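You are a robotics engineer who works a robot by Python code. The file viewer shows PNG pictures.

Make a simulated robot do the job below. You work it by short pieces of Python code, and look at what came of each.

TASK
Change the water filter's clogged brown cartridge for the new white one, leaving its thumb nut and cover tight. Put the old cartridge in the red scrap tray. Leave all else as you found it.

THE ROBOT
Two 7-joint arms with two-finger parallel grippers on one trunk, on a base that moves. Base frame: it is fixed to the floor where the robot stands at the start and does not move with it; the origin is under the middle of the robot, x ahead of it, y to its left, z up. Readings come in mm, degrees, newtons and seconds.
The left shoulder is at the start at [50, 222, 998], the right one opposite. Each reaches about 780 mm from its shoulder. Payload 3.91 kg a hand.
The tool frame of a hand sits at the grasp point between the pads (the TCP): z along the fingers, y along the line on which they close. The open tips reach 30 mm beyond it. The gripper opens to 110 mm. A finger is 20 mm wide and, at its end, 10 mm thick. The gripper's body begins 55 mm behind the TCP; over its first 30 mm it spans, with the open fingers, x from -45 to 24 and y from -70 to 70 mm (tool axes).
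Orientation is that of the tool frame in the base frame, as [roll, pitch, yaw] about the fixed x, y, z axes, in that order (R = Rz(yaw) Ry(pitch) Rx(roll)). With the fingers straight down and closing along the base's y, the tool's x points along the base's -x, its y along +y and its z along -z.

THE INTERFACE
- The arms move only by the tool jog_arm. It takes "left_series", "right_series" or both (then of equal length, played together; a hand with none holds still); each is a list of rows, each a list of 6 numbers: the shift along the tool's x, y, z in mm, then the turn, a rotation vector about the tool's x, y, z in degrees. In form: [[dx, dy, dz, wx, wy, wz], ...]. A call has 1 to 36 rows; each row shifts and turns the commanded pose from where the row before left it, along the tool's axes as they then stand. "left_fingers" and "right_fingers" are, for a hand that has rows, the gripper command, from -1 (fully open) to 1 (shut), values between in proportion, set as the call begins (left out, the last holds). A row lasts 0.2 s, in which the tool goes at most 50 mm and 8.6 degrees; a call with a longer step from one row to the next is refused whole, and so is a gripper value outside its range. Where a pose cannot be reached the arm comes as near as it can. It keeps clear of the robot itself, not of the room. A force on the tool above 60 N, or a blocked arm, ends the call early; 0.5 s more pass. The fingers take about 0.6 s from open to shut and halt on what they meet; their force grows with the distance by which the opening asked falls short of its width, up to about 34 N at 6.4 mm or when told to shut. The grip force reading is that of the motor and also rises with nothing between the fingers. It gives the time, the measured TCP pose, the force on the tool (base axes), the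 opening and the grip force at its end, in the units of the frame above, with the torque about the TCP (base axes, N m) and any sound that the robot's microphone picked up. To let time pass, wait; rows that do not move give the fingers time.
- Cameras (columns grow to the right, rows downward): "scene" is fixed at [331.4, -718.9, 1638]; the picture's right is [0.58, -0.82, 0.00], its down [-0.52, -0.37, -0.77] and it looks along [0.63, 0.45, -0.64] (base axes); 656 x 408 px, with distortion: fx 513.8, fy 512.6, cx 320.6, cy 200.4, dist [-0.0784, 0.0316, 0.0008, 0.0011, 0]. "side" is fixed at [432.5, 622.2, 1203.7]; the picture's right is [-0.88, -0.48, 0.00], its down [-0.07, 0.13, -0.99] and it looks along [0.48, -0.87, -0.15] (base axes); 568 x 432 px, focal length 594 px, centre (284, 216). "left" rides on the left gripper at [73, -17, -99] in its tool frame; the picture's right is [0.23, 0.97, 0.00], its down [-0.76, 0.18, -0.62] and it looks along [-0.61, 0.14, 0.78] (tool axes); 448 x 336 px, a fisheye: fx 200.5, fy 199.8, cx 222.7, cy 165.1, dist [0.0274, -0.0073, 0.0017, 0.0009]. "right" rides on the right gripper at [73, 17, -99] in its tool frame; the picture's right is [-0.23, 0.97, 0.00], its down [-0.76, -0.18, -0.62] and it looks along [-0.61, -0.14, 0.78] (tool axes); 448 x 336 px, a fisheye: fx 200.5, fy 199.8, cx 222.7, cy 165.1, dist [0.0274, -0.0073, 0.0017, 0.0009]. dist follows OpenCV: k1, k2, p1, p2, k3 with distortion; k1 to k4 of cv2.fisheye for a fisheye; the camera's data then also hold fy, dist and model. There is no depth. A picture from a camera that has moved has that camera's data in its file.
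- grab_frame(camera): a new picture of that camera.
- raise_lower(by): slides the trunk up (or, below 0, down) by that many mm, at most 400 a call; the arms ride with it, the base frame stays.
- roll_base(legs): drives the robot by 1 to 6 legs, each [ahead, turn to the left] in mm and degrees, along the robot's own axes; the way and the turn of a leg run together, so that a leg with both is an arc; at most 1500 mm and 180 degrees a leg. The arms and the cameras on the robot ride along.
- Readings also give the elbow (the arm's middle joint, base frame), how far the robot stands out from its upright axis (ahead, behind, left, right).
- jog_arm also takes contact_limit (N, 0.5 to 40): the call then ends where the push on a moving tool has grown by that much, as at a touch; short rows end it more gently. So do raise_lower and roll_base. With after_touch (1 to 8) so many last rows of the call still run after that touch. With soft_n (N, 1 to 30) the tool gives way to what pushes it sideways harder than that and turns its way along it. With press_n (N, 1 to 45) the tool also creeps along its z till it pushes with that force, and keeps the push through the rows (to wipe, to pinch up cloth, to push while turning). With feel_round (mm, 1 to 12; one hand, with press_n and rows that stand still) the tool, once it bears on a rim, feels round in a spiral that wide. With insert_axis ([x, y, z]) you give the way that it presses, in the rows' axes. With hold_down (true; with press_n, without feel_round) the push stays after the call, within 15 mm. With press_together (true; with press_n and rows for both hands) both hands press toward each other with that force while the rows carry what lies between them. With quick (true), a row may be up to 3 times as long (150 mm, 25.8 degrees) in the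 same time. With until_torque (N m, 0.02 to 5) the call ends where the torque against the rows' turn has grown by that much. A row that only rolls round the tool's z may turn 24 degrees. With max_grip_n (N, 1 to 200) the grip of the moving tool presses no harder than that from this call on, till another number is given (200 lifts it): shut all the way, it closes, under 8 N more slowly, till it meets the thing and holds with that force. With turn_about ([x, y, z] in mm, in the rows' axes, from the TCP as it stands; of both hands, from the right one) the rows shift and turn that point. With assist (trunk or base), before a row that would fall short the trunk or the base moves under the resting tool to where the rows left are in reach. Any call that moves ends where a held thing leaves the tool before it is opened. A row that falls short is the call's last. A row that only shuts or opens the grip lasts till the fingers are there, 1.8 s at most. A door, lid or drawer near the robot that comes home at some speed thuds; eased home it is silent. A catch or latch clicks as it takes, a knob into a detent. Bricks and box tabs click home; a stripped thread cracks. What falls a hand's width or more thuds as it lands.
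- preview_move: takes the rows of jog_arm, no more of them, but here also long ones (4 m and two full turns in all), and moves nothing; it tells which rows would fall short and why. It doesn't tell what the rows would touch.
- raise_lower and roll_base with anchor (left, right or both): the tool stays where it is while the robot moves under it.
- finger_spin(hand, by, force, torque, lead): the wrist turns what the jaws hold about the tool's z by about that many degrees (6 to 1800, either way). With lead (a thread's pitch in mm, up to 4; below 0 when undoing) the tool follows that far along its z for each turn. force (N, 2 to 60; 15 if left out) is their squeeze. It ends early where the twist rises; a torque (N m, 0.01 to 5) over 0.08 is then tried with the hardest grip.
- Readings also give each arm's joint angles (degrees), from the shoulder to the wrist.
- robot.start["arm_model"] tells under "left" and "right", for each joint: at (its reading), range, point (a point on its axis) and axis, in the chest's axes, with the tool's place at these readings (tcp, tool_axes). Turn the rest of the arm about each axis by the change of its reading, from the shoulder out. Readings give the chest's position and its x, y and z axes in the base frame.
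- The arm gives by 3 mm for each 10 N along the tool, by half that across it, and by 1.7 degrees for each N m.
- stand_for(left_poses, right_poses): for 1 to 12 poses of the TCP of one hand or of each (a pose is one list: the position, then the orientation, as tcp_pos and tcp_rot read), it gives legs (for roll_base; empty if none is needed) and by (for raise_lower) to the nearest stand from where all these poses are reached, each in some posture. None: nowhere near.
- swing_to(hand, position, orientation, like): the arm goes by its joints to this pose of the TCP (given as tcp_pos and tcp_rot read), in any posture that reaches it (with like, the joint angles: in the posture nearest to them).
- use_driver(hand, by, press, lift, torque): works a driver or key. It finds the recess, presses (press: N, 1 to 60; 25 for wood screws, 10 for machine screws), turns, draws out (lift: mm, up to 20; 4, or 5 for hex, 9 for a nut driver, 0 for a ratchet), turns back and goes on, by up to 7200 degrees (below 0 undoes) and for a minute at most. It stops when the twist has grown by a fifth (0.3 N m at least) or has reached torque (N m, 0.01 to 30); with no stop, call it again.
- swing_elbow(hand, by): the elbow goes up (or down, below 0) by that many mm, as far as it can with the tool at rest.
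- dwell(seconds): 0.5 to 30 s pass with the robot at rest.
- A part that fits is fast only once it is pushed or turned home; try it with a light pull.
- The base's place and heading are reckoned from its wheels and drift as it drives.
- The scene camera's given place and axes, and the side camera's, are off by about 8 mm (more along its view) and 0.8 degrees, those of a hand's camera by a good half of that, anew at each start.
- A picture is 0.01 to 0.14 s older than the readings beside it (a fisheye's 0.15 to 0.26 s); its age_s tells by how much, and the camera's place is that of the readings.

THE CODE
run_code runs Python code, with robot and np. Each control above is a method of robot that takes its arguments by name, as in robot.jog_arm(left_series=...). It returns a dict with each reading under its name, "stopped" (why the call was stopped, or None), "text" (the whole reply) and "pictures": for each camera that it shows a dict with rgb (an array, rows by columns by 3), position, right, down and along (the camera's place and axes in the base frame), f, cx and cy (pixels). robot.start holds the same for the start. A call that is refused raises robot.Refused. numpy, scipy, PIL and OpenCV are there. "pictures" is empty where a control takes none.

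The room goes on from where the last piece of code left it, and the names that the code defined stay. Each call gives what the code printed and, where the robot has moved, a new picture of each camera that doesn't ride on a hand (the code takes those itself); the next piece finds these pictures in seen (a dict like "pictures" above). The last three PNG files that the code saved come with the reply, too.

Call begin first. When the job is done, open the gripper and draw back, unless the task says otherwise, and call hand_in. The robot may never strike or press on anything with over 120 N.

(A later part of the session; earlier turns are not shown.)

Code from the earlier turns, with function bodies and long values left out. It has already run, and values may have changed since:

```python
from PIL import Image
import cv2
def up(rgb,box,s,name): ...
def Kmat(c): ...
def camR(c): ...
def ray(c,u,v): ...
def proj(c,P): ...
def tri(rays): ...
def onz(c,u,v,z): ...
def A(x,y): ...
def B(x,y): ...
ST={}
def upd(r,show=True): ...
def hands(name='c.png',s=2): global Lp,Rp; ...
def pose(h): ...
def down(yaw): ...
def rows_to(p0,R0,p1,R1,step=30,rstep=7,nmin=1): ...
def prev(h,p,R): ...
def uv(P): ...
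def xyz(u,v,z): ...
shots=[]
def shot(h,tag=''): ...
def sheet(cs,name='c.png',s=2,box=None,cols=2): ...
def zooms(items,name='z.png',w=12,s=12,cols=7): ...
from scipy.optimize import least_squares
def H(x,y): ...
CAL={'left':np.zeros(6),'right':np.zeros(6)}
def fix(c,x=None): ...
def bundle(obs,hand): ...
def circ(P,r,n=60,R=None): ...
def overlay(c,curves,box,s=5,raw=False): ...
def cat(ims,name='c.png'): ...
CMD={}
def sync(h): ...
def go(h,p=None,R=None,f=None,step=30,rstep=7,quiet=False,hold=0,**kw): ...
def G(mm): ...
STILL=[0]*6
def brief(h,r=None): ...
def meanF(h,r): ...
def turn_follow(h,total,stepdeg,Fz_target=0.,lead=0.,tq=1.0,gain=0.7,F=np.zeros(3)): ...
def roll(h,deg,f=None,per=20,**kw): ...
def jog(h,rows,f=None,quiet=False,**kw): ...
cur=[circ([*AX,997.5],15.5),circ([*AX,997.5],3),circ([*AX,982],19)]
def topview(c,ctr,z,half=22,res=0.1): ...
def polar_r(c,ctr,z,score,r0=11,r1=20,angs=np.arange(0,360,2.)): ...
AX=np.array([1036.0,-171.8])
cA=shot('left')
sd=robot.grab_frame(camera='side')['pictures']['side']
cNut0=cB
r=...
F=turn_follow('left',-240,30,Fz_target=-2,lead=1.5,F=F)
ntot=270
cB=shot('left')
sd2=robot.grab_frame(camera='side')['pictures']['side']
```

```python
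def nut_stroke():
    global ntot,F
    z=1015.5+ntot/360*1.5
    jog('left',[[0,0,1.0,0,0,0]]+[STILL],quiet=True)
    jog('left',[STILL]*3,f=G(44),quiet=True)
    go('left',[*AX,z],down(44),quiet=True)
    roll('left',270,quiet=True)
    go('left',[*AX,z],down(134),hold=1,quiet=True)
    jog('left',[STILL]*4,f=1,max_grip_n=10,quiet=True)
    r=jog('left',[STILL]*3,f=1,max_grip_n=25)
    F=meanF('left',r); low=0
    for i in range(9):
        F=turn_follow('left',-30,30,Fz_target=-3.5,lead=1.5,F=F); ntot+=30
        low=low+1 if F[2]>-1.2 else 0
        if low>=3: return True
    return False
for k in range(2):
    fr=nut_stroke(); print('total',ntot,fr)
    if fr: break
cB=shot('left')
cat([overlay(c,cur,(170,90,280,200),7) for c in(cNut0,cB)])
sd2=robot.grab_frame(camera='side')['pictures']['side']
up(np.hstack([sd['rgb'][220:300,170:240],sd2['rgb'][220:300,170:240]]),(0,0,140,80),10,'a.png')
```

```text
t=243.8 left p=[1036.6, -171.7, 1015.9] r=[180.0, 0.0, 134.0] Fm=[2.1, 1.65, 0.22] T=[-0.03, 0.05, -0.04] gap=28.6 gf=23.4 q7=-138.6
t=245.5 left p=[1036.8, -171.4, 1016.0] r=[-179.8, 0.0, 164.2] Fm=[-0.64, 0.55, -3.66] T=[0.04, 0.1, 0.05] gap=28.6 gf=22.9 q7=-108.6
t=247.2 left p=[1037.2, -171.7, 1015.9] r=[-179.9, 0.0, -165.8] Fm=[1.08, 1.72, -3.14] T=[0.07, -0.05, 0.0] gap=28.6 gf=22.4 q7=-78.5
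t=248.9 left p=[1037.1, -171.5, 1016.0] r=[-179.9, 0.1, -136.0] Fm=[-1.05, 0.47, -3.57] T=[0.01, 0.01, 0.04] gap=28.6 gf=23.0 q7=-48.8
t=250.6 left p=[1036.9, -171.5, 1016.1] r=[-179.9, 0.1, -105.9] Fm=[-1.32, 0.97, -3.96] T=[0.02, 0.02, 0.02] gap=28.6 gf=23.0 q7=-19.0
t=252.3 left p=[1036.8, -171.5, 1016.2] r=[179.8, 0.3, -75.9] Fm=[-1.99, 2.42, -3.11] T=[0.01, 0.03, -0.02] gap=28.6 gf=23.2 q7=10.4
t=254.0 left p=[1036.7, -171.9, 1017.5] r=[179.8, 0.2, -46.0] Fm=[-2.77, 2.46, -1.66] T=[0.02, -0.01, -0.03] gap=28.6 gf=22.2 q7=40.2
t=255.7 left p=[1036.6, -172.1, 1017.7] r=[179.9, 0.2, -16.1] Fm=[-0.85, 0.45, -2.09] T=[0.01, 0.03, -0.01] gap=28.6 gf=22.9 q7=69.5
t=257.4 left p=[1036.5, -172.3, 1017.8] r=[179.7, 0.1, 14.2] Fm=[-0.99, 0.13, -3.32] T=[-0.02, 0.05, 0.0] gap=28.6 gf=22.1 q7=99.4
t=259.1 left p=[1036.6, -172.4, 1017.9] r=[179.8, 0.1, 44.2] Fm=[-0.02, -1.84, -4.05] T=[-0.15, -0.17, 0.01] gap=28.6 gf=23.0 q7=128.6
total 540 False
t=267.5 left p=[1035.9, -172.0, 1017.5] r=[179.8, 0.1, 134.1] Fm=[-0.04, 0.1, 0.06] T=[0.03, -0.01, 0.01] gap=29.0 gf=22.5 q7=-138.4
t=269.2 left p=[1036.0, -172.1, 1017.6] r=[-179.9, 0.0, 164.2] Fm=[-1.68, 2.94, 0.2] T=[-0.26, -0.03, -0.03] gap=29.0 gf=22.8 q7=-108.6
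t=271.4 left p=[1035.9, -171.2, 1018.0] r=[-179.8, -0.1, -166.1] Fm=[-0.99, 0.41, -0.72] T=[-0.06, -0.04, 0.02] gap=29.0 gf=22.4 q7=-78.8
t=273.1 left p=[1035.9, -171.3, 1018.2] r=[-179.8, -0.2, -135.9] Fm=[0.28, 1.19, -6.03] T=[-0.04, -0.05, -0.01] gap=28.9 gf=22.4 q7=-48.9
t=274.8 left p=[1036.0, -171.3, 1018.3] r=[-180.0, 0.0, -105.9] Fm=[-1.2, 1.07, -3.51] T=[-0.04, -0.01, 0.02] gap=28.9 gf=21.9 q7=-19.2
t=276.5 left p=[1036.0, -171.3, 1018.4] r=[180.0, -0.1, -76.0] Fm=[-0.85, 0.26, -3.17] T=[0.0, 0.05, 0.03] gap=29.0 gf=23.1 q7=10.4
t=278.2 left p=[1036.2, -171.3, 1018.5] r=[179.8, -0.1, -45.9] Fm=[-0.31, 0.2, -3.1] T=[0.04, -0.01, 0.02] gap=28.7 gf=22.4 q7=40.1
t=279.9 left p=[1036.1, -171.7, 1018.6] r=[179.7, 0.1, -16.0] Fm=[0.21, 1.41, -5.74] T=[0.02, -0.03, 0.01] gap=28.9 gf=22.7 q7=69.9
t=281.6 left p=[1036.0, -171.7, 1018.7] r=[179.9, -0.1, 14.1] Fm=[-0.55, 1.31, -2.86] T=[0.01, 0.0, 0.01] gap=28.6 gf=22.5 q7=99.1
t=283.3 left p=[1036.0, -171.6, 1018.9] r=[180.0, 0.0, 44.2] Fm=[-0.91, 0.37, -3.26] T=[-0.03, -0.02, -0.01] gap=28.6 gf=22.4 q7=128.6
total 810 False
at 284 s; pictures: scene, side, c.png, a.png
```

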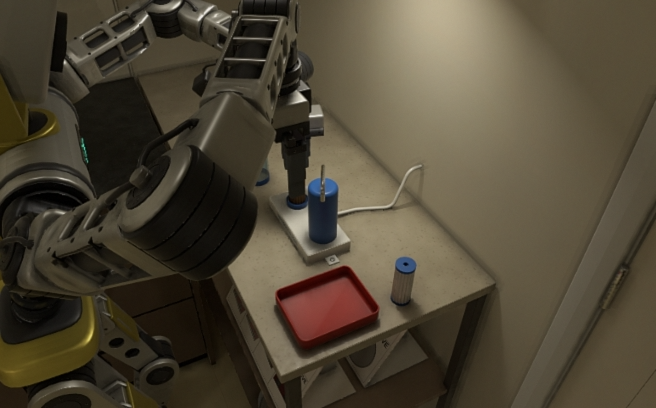

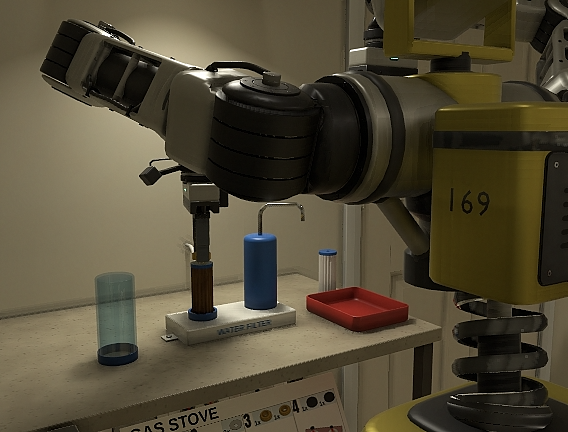

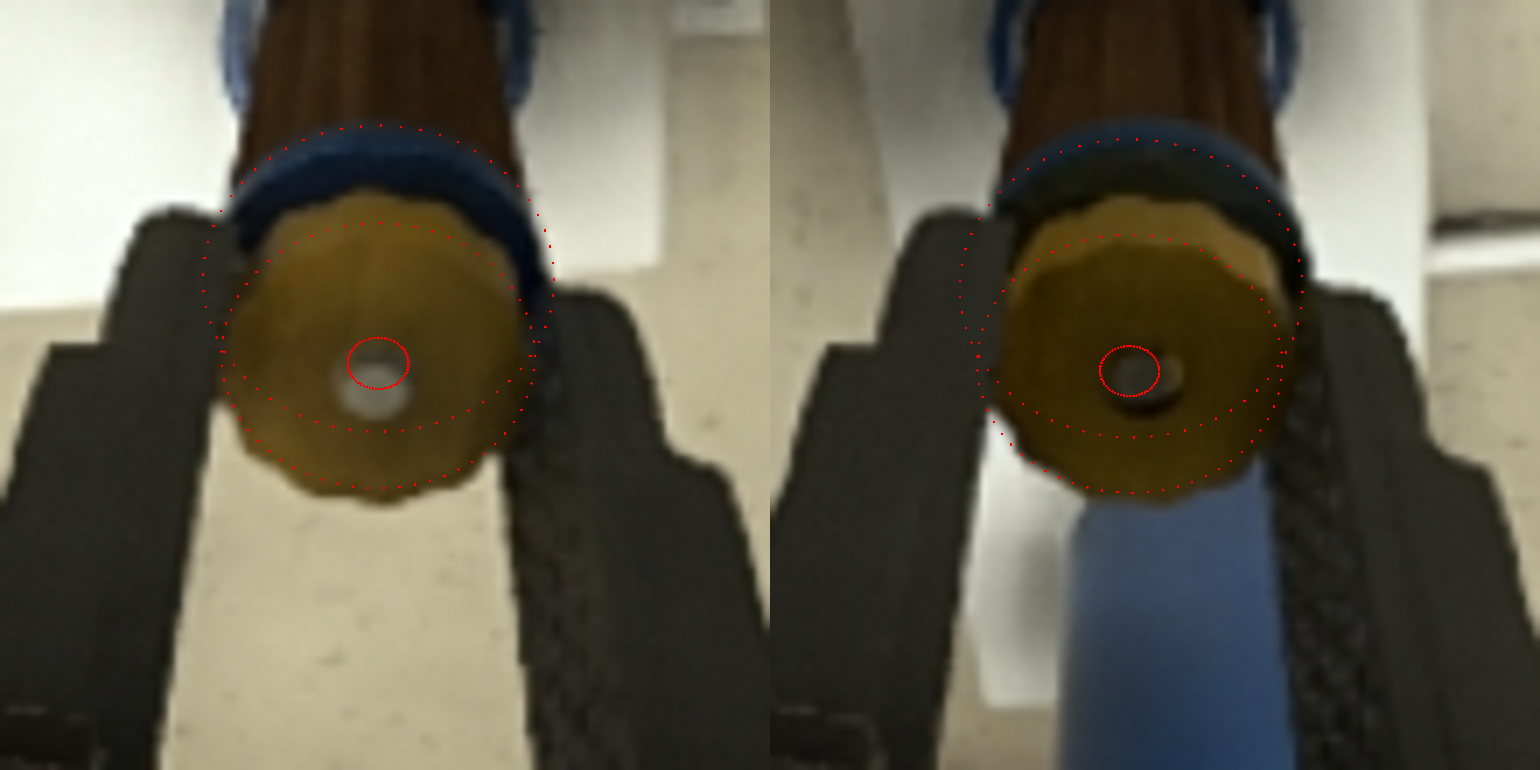

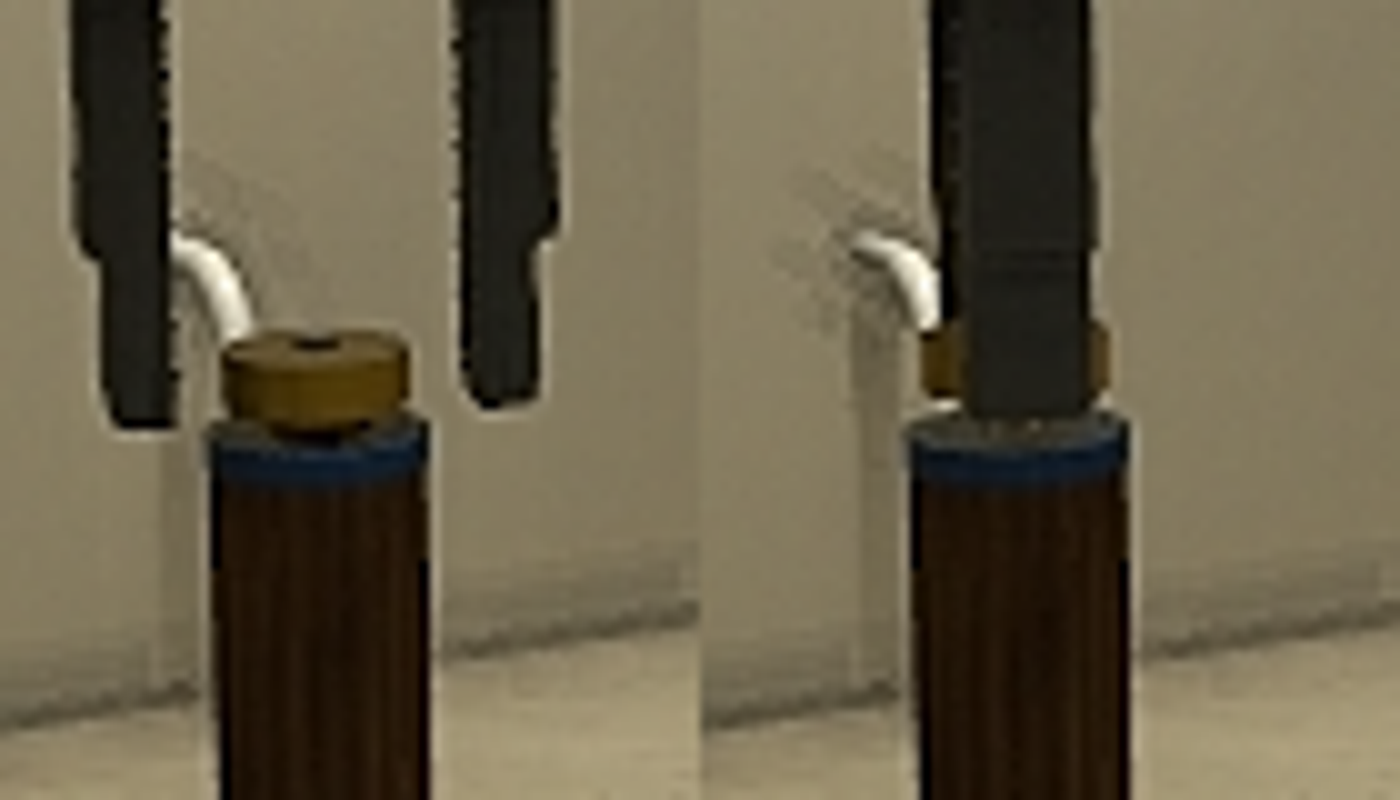

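```python
def pulltest(h='left',need=-2.5,n=3):
    for i in range(n):
        r=jog(h,[[0,0,-0.7,0,0,0]]+[STILL]*3)
        if meanF(h,r)[2]<need: return False
    return True
for k in range(3):
    fr=nut_stroke()
    if not fr and F[2]>-2.5: fr=pulltest()
    print('total',ntot,fr)
    if fr: break
cB=shot('left')
cat([overlay(c,cur,(170,90,280,200),7) for c in(cNut0,cB)])
sd2=robot.grab_frame(camera='side')['pictures']['side']
up(np.hstack([sd['rgb'][220:300,170:240],sd2['rgb'][220:300,170:240]]),(0,0,140,80),10,'a.png')
```

```text
t=292.9 left p=[1036.1, -171.7, 1019.6] r=[-179.9, -0.3, 133.7] Fm=[0.24, 0.19, 0.05] T=[0.0, 0.01, -0.02] gap=28.9 gf=22.3 q7=-139.3
t=295.1 left p=[1036.2, -171.5, 1019.7] r=[179.9, -0.2, 164.0] Fm=[-0.07, 0.54, -0.24] T=[-0.09, -0.02, -0.01] gap=28.9 gf=22.6 q7=-108.8
t=296.8 left p=[1036.9, -171.6, 1018.3] r=[-180.0, -0.2, -166.1] Fm=[1.57, 2.02, -4.98] T=[-0.08, -0.06, 0.01] gap=28.9 gf=22.6 q7=-78.8
t=298.5 left p=[1036.7, -171.4, 1018.4] r=[180.0, -0.1, -136.0] Fm=[2.34, 3.2, -5.08] T=[0.01, 0.07, 0.0] gap=28.9 gf=22.2 q7=-48.8
t=300.2 left p=[1036.6, -171.2, 1018.6] r=[179.8, -0.1, -106.1] Fm=[-1.14, 0.86, -3.3] T=[-0.03, 0.02, 0.01] gap=28.9 gf=22.4 q7=-19.4
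t=301.9 left p=[1036.7, -170.7, 1019.2] r=[179.8, 0.1, -76.2] Fm=[-0.89, 4.94, -1.05] T=[0.02, 0.1, 0.0] gap=28.9 gf=22.3 q7=10.4
t=303.6 left p=[1036.5, -170.9, 1019.3] r=[179.8, 0.3, -46.3] Fm=[-0.67, 2.01, -3.25] T=[-0.02, 0.01, 0.0] gap=28.9 gf=22.3 q7=40.1
t=305.3 left p=[1036.4, -171.1, 1019.4] r=[179.8, 0.2, -16.1] Fm=[-2.56, -1.23, -3.47] T=[-0.05, 0.01, -0.05] gap=28.9 gf=22.9 q7=69.7
t=307.0 left p=[1034.8, -171.5, 1020.7] r=[179.9, 0.2, 14.2] Fm=[-2.92, -0.88, -5.21] T=[-0.07, 0.07, -0.04] gap=28.9 gf=22.8 q7=99.8
t=308.7 left p=[1034.8, -171.7, 1020.9] r=[179.9, 0.2, 43.9] Fm=[-0.07, -2.46, -5.67] T=[-0.03, -0.01, 0.01] gap=28.9 gf=22.8 q7=129.3
total 1080 False
t=317.7 left p=[1036.0, -171.0, 1019.4] r=[-179.9, -0.3, 133.7] Fm=[0.57, 3.81, 0.31] T=[-0.07, 0.02, -0.02] gap=28.9 gf=22.8 q7=-139.1
t=319.8 left p=[1035.9, -170.9, 1019.5] r=[-179.8, -0.2, 163.9] Fm=[-0.33, -0.01, -0.48] T=[-0.01, 0.01, 0.03] gap=28.9 gf=22.2 q7=-108.9
t=321.5 left p=[1035.9, -170.9, 1019.6] r=[179.9, -0.2, -166.1] Fm=[-1.23, 0.26, -2.5] T=[-0.06, -0.04, 0.0] gap=28.9 gf=22.3 q7=-78.9
t=323.2 left p=[1035.9, -171.0, 1019.7] r=[180.0, -0.2, -136.0] Fm=[-0.49, 1.38, -3.36] T=[0.01, 0.0, 0.02] gap=28.9 gf=22.7 q7=-48.9
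t=324.9 left p=[1035.9, -171.0, 1019.8] r=[-180.0, -0.2, -105.9] Fm=[0.85, 2.03, -3.47] T=[0.02, -0.01, 0.01] gap=28.9 gf=22.5 q7=-19.0
t=326.6 left p=[1036.4, -171.5, 1020.2] r=[179.9, -0.1, -76.0] Fm=[-1.63, 1.1, -5.91] T=[-0.01, -0.03, 0.01] gap=28.9 gf=22.5 q7=10.7
t=328.3 left p=[1036.3, -171.6, 1020.3] r=[-180.0, 0.0, -46.0] Fm=[0.7, 1.66, -5.02] T=[-0.04, -0.04, 0.01] gap=28.9 gf=22.8 q7=40.7
t=330.0 left p=[1036.3, -171.5, 1020.4] r=[-180.0, -0.1, -16.1] Fm=[-0.72, 0.47, -2.73] T=[0.03, 0.02, -0.03] gap=28.9 gf=22.5 q7=70.0
t=331.7 left p=[1036.3, -171.5, 1020.5] r=[179.9, -0.1, 14.0] Fm=[0.24, -1.8, -3.03] T=[-0.04, -0.05, 0.03] gap=28.9 gf=22.6 q7=99.8
t=333.4 left p=[1036.3, -171.5, 1020.6] r=[179.9, -0.1, 43.8] Fm=[0.66, -3.2, -3.38] T=[0.02, -0.01, -0.04] gap=28.9 gf=22.5 q7=129.2
total 1350 False
t=342.6 left p=[1036.8, -171.1, 1021.3] r=[180.0, -0.3, 133.8] Fm=[2.55, 1.8, 0.26] T=[-0.02, -0.01, -0.03] gap=28.9 gf=22.6 q7=-138.9
t=344.8 left p=[1037.4, -172.2, 1021.8] r=[180.0, -0.4, 164.0] Fm=[-0.19, 0.28, -0.4] T=[-0.04, -0.02, 0.03] gap=28.9 gf=22.2 q7=-109.0
t=346.5 left p=[1037.3, -171.9, 1021.9] r=[179.9, -0.1, -166.1] Fm=[0.24, 1.98, -5.58] T=[0.02, -0.07, 0.04] gap=28.9 gf=22.9 q7=-78.9
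t=348.8 left p=[1037.2, -171.3, 1023.2] r=[179.9, 0.0, -136.2] Fm=[-0.07, 0.32, -0.38] T=[0.01, 0.01, 0.04] gap=28.9 gf=22.4 q7=-49.4
t=350.5 left p=[1037.4, -171.0, 1023.6] r=[179.9, 0.0, -106.4] Fm=[0.11, 0.19, -0.03] T=[-0.02, 0.02, -0.03] gap=28.9 gf=22.8 q7=-19.6
t=352.2 left p=[1037.6, -170.9, 1023.7] r=[-179.9, 0.1, -76.0] Fm=[-0.08, -0.03, 0.05] T=[0.0, 0.0, 0.01] gap=28.9 gf=22.5 q7=10.7
total 1500 True
at 353 s; pictures: scene, side, c.png, a.png
```

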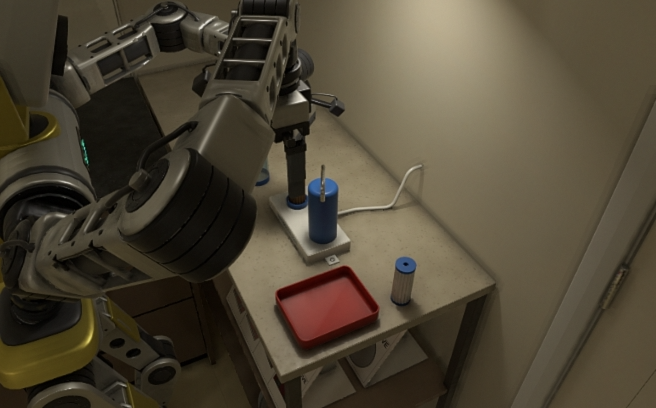

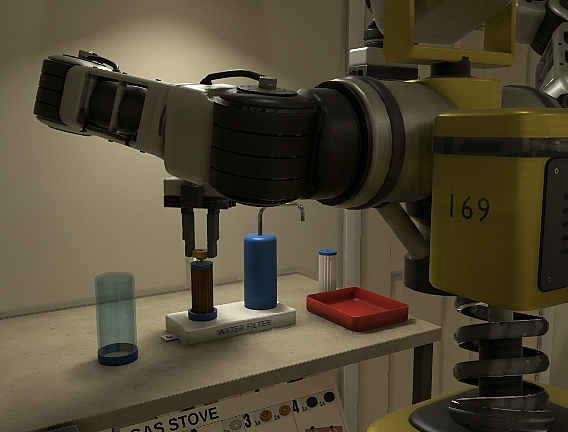

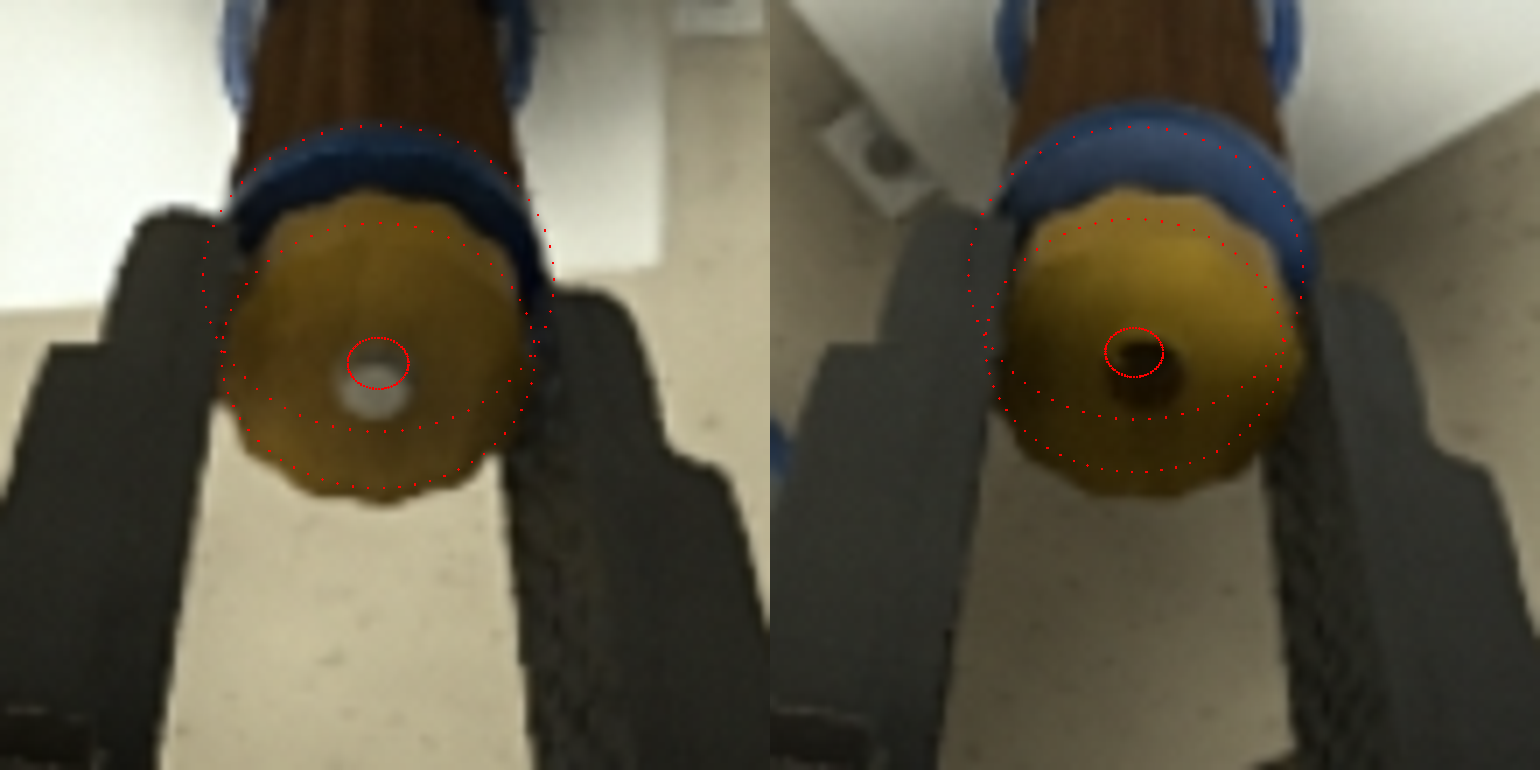

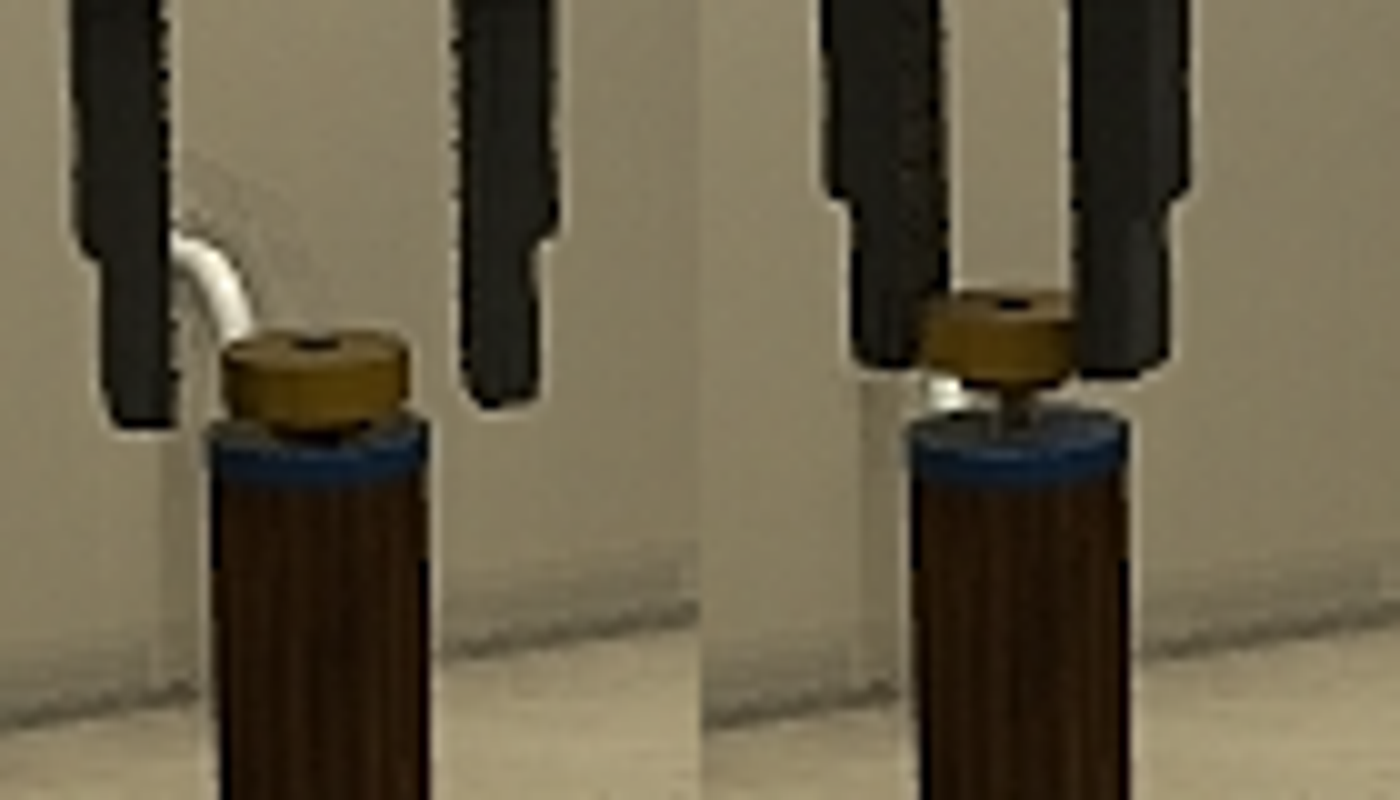

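```python
NUT_FREE=(CMD['left'][0].copy(),CMD['left'][1]); print(NUT_FREE[0],NUT_FREE[1].as_euler('xyz',degrees=True))
refs=[cB]
for d in(10,10,20):
    r=jog('left',[[0,0,-2.5,0,0,0]]*int(d/2.5)+[STILL]*3,contact_limit=4)
    if r['stopped']: raise RuntimeError
    refs.append(shot('left')); refs[-1]['cmd']=CMD['left'][0].copy()
    if d==10: sd2=robot.grab_frame(camera='side')['pictures']['side']
cur=[circ([*AX,997.5],3),circ([*AX,982],19)]
cat([overlay(c,cur,(180,70,270,180),6) for c in refs[1:]])
up(sd2['rgb'],(170,220,240,300),10,'a.png')
go('left',[*AX,1130],down(284))
go('left',[1060,30,1180],down(284),step=20)
print(ST['left_joint angles'],ST['left_elbow'])
```

```text
[1036.4 -171.4 1024.2] [180.   0. -76.]
t=354.3 left p=[1035.9, -171.3, 1033.9] r=[-179.9, 0.1, -76.1] Fm=[0.28, -0.19, -0.24] T=[0.02, 0.01, 0.0] gap=28.9 gf=22.2 q7=10.5
t=356.4 left p=[1036.9, -170.8, 1043.7] r=[-179.9, 0.1, -76.1] Fm=[0.25, 0.37, -0.22] T=[0.0, 0.04, 0.01] gap=28.9 gf=22.5 q7=10.3
t=359.3 left p=[1037.0, -171.8, 1063.6] r=[-179.9, 0.1, -76.1] Fm=[0.04, 0.25, -0.25] T=[-0.02, -0.05, -0.01] gap=28.9 gf=22.5 q7=9.9
t=360.9 left p=[1035.9, -172.2, 1130.6] r=[-179.9, 0.1, -76.1] F=[1.1, 0.7, -0.4] T=[0.01, 0.0, 0.0] gap=28.9 gf=22.4 q7=8.2
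t=363.6 left p=[1059.4, 28.5, 1178.8] r=[-179.9, 0.1, -76.1] F=[0.2, -1.2, -0.4] T=[0.01, 0.05, -0.03] gap=28.9 gf=22.7 q7=-1.3
[120.3, 54.3, -97.2, 98.4, -69.9, 104.7, -1.3] [968.9, 289.2, 1291.1]
at 364 s; pictures: scene, side, c.png, a.png
```

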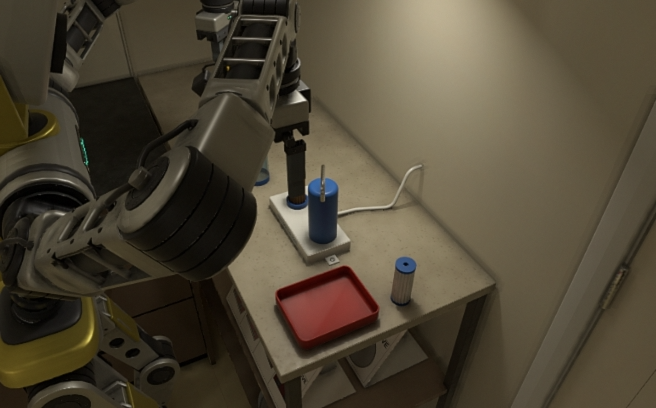

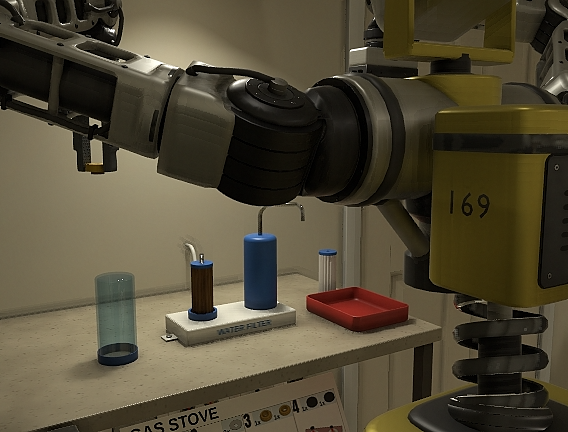

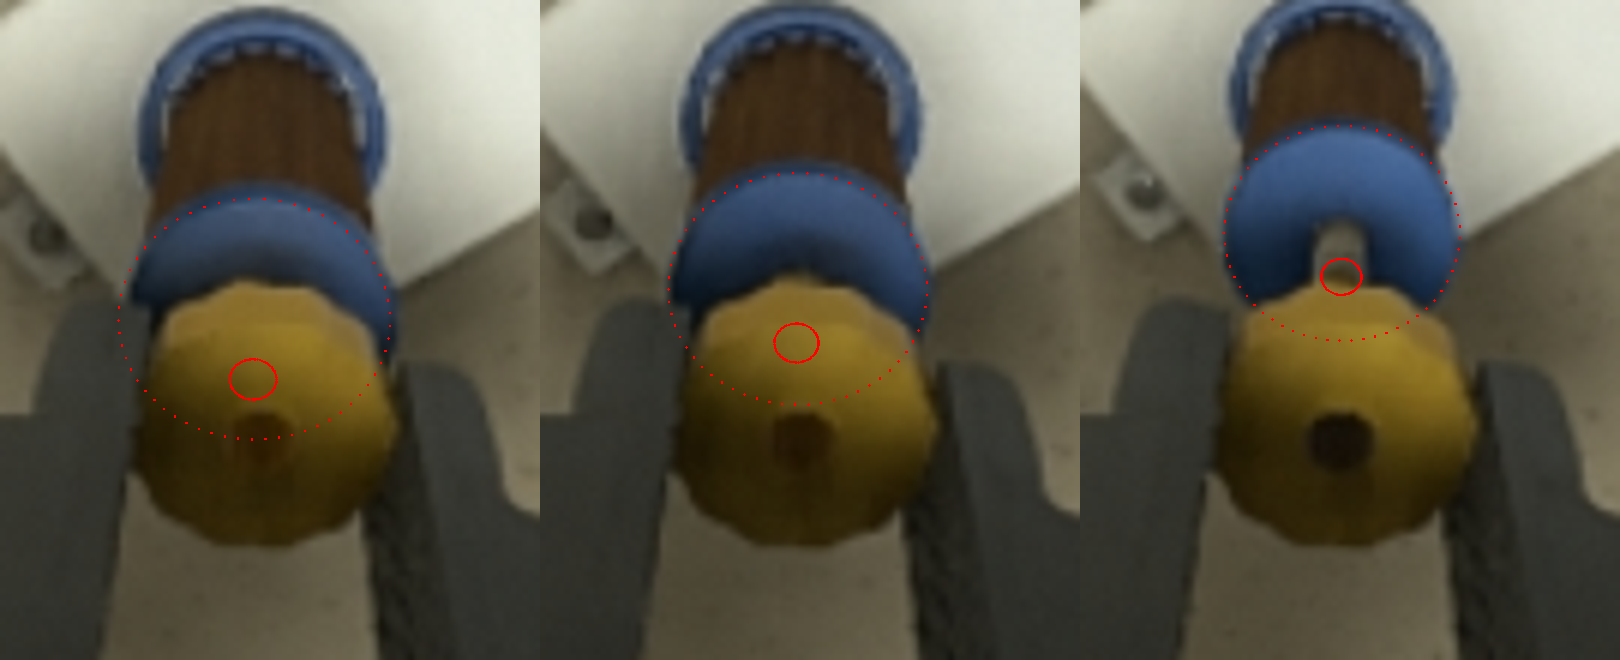

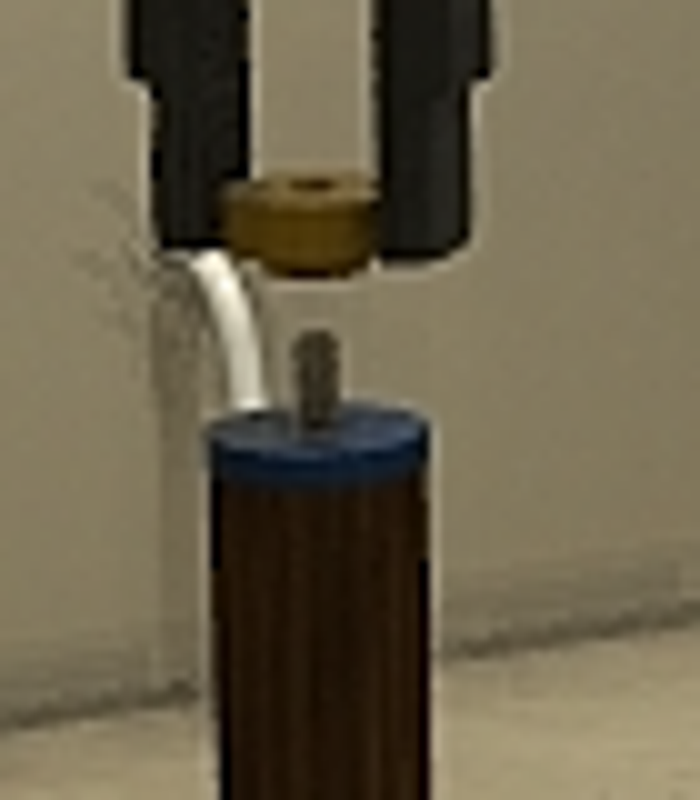

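```python
go('left',[1100,100,1170],down(284),step=20)
sync('right')
prev('right',[*AX,1180],down(151))
go('right',[*AX,1180],down(151),f=G(70))
print(ST['right_joint angles'],ST['right_elbow'],ST['chest position'])
n0=len(shots)
cs=[shot('right')]
go('right',[*AX,1100],down(151)); cs.append(shot('right'))
for yaw in(91,31,-29):
    go('right',[*AX,1100],down(yaw)); cs.append(shot('right'))
go('right',[*AX,1060],down(-29)); cs.append(shot('right'))
print(n0,ST['right_joint angles'],ST['right_elbow'])
sheet(cs[:4],'c.png');sheet(cs[4:],'d.png')
```

```text
t=365.2 left p=[1099.9, 98.7, 1169.3] r=[-179.9, 0.1, -76.1] F=[1.1, 0.6, 0.4] T=[0.02, 0.01, 0.02] gap=28.9 gf=22.9 q7=-14.4
every row is in reach
t=367.8 right p=[1036.7, -171.4, 1177.8] r=[-179.9, -0.4, 151.1] F=[-0.2, -1.3, -0.6] T=[0.01, 0.01, 0.01] gap=69.9 gf=0.1 q7=-131.1
[116.9, -16.1, -107.8, 34.7, -54.6, 98.1, -131.1] [764.3, -253.0, 1316.1] [559.2, 0.1, 1195.9]
t=369.3 right p=[1037.1, -172.3, 1097.4] r=[-179.8, -0.2, 150.9] F=[0.5, 0.8, 0.0] T=[-0.04, 0.0, -0.02] gap=69.9 gf=0.0 q7=-125.8
t=372.0 right p=[1035.5, -171.8, 1100.4] r=[179.9, 0.1, 91.1] F=[0.2, -0.3, -0.1] T=[-0.02, -0.02, 0.0] gap=69.9 gf=0.0 q7=-67.9
t=374.7 right p=[1036.9, -172.3, 1100.7] r=[180.0, 0.3, 31.3] F=[-0.8, 0.0, 0.2] T=[0.01, 0.0, -0.03] gap=69.9 gf=0.1 q7=-8.4
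t=377.4 right p=[1036.2, -170.8, 1101.1] r=[179.9, -0.2, -28.8] F=[-0.7, -0.3, -0.3] T=[0.04, 0.01, 0.01] gap=69.9 gf=0.1 q7=51.3
t=378.6 right p=[1035.8, -172.3, 1059.8] r=[179.9, -0.2, -28.8] F=[0.5, 0.3, 0.9] T=[0.0, -0.01, 0.03] gap=69.9 gf=0.1 q7=54.4
31 [111.6, -12.1, -119.2, 51.8, -52.1, 79.2, 54.4] [772.3, -280.1, 1290.8]
at 379 s; pictures: scene, side, c.png, d.png
```

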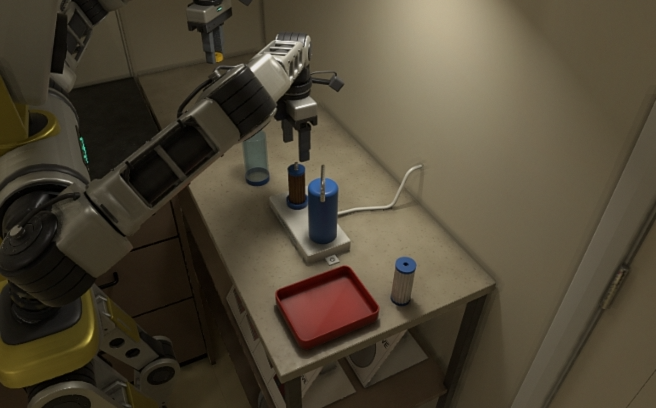

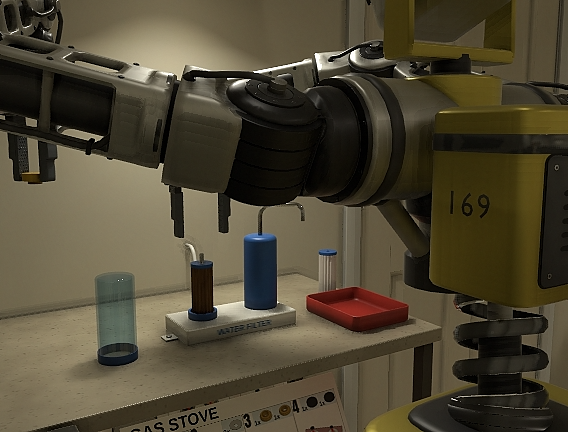

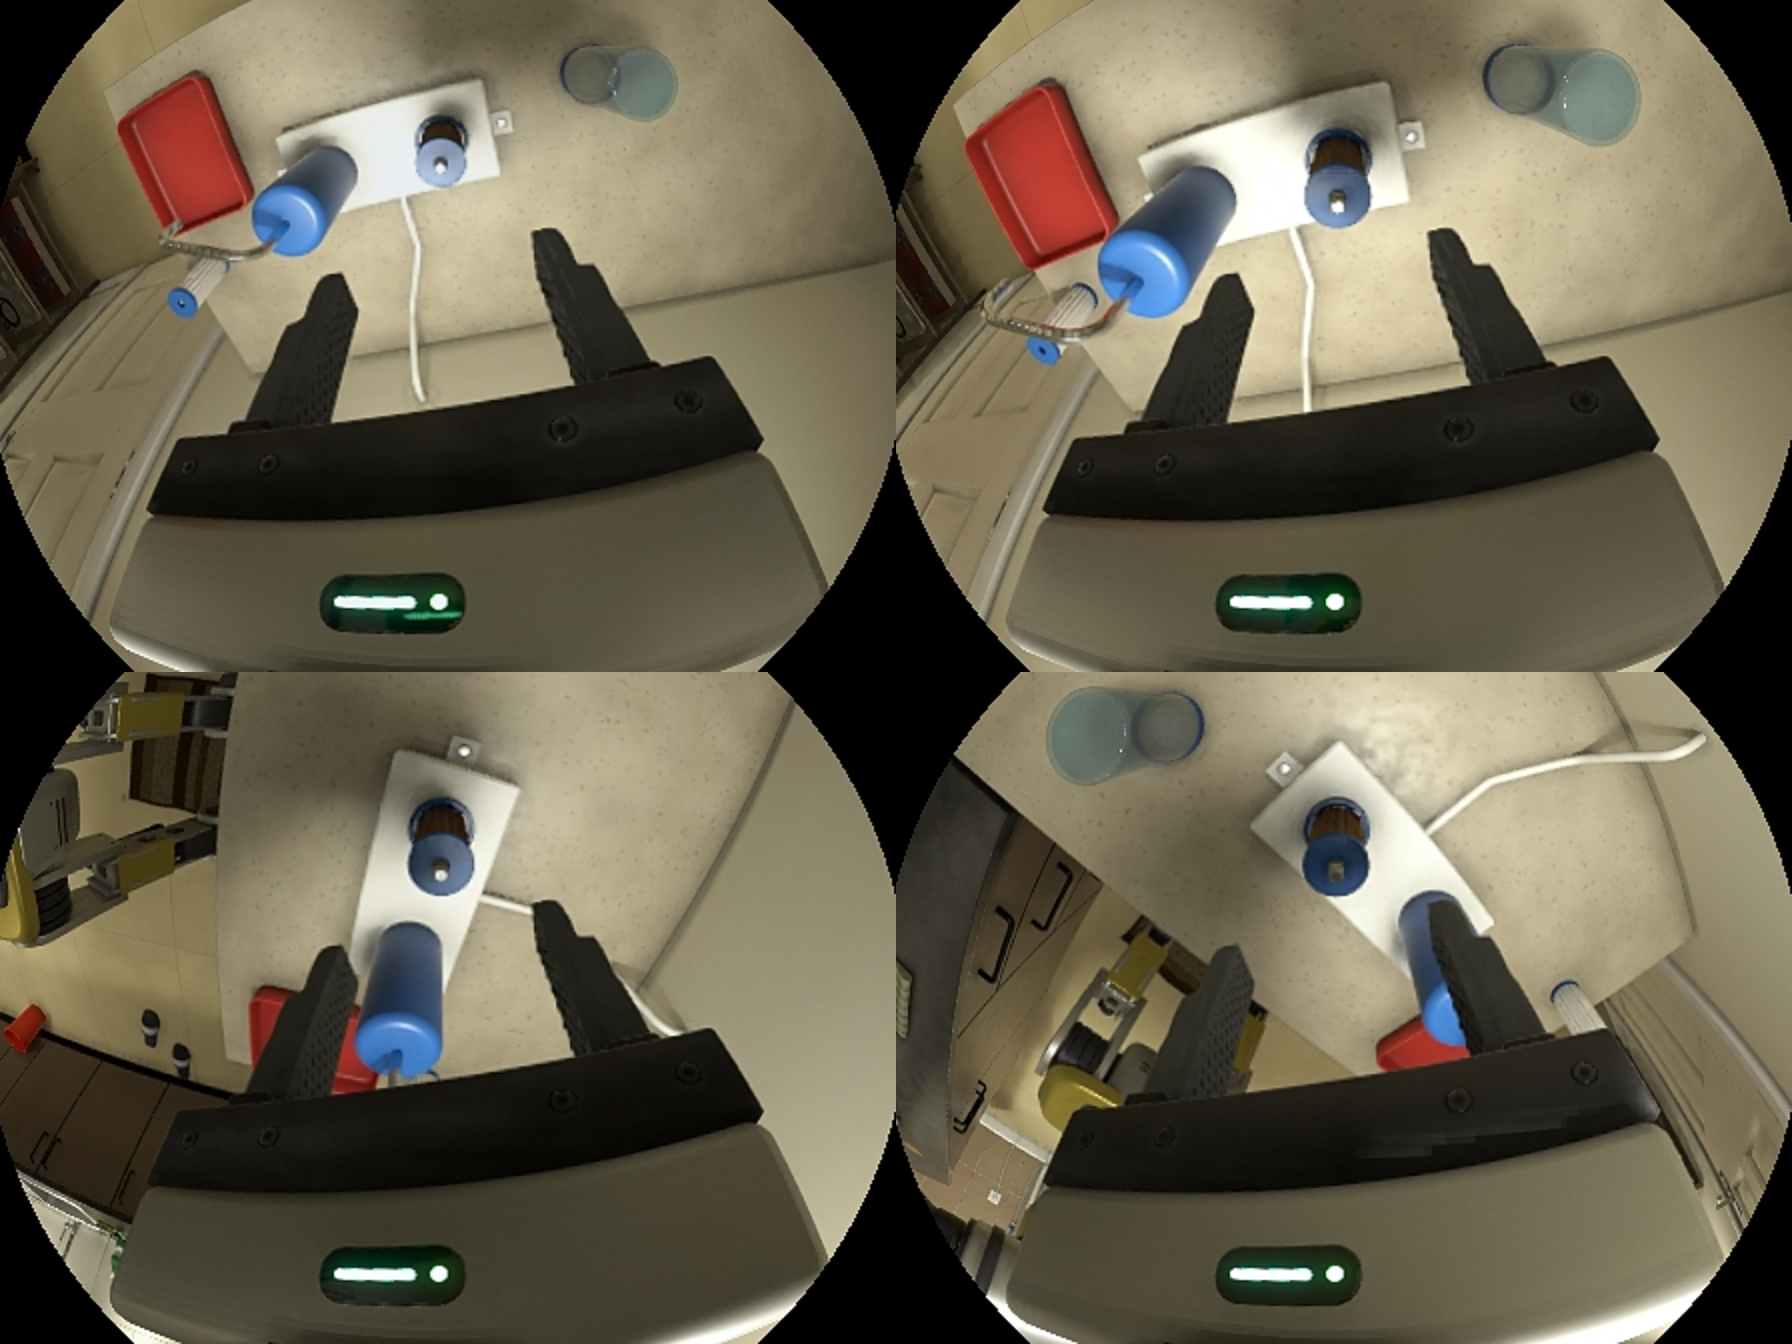

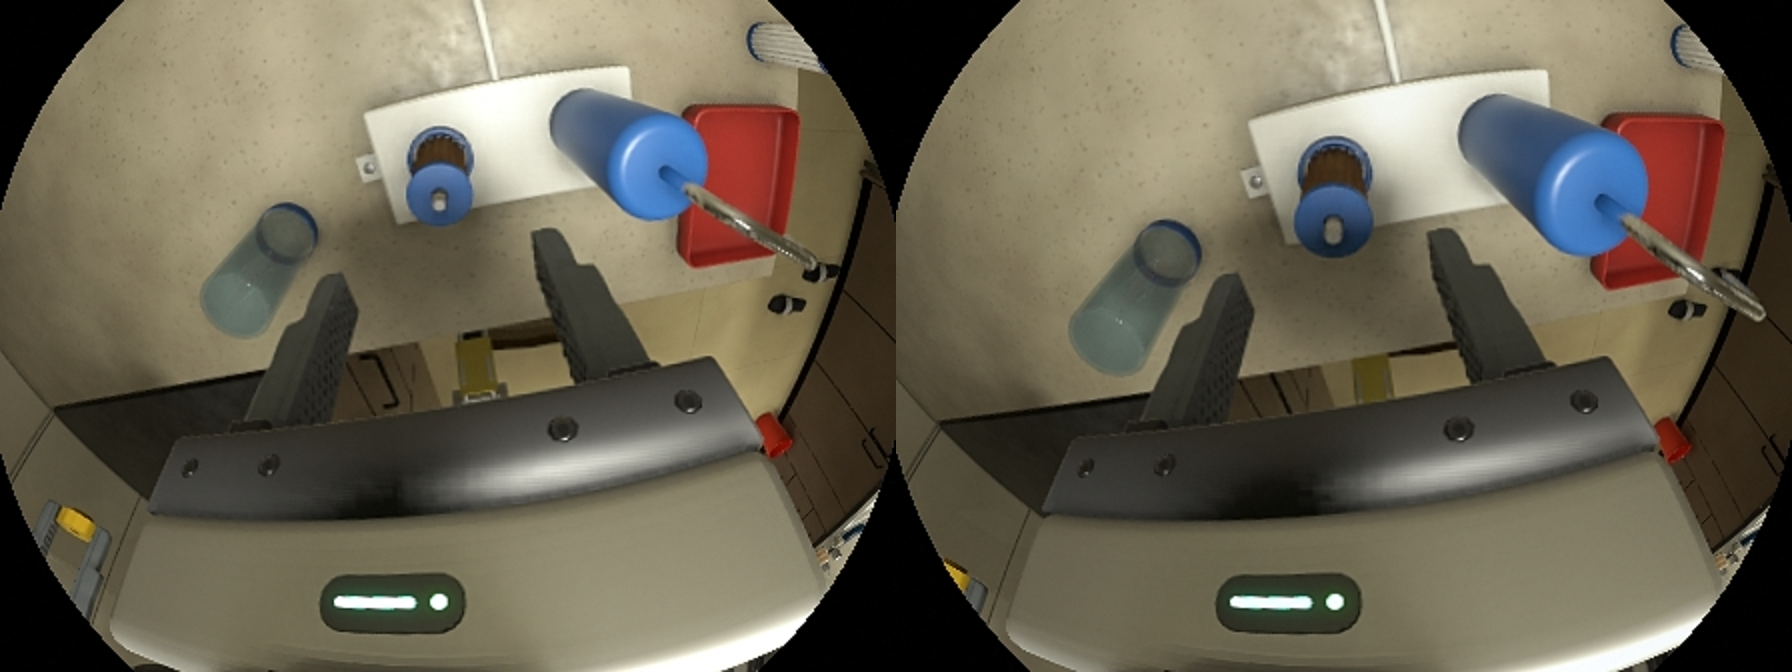

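```python
obsR={'rod':{31:H(441,166),32:H(1338,207),33:H(441,875),34:H(1335,875),35:H(439,205),36:H(1333,238)},
'tabL':{31:H(502,122),32:H(1411,135),33:H(464,750),34:H(1285,769),35:H(369,168),36:H(1256,182)},
'new':{31:H(181,304),32:H(1043,352)},
'cFL':{31:H(484,79),32:H(1390,83),33:H(395,752),34:H(1250,826),35:H(397,223)},
'cBL':{31:H(499,175),32:H(1408,202),33:H(519,786),34:H(1340,741),35:H(364,113),36:H(1248,120)}}
zooms([(shots[i],p) for k in ('rod','tabL','new') for i,p in obsR[k].items()],cols=6)
def bundle(obs,hand,zp={}):
    names=list(obs); P0=np.concatenate([tri([ray(shots[i],*p) for i,p in obs[k].items()])[0] for k in names])
    ids=sorted({i for k in obs for i in obs[k]})
    def res(x):
        r=[x[:3]/3.0,x[3:6]/0.5]
        e=x[6+3*len(names):].reshape(-1,6)
        r+= [(e[:,:3]/0.7).ravel(),(e[:,3:]/0.08).ravel()]
        cams={i:fix(shots[i],x[:6]+e[j]) for j,i in enumerate(ids)}
        for j,k in enumerate(names):
            if k in zp: r.append([(x[8+3*j]-zp[k])/0.7])
            for i,p in obs[k].items(): r.append((proj(cams[i],x[6+3*j:9+3*j])[0]-p)/(0.35 if k in('rod','tabL','new') else 0.7))
        return np.concatenate(r)
    s=least_squares(res,np.r_[np.zeros(6),P0,np.zeros(6*len(ids))])
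    sd=np.sqrt(np.diag(np.linalg.inv(s.jac.T@s.jac)))
    print('cal',s.x[:6].round(2).tolist(),'sd',sd[:6].round(2).tolist(),'cost',s.cost,len(s.fun)-len(s.x))
    out={}
    for j,k in enumerate(names): out[k]=s.x[6+3*j:9+3*j]; print(k,out[k],sd[6+3*j:9+3*j])
    return s.x[:6],out
CAL['right'],PTR=bundle(obsR,'right',{'rod':997.5,'tabL':862,'cFL':886,'cBL':886,'new':954})
c=fix(shots[31])
print('tray',[onz(c,*H(*p),888) for p in[(117,125),(198,70),(254,203),(168,235)]])
c=fix(shots[35])
print('tray',[onz(c,*H(*p),888) for p in[(683,104),(800,108),(785,258),(688,268)]])
```

```text
cal [-0.35, 0.82, -0.42, -0.48, -0.04, -0.04] sd [1.48, 0.87, 2.18, 0.12, 0.2, 0.49] cost 21.51824648323103 40
rod [1035.8 -171.5  997.6] [0.4 0.4 0.7]
tabL [1065.6 -117.8  862.2] [0.7 0.7 0.7]
new [ 946.3 -481.8  953.9] [2.9 3.3 0.7]
cFL [1017.3 -105.7  886. ] [0.9 0.8 0.7]
cBL [1101.1 -153.5  885.7] [0.8 0.8 0.7]
tray [array([ 746.2, -400.8,  888. ]), array([ 804.4, -286.6,  888. ]), array([ 942.9, -360.5,  888. ]), array([ 876. , -474.9,  888. ])]
tray [array([ 951.1, -358.4,  888. ]), array([ 881.1, -478.2,  888. ]), array([ 729.3, -407. ,  888. ]), array([ 803.2, -291.8,  888. ])]
at 379 s; pictures: z.png
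```

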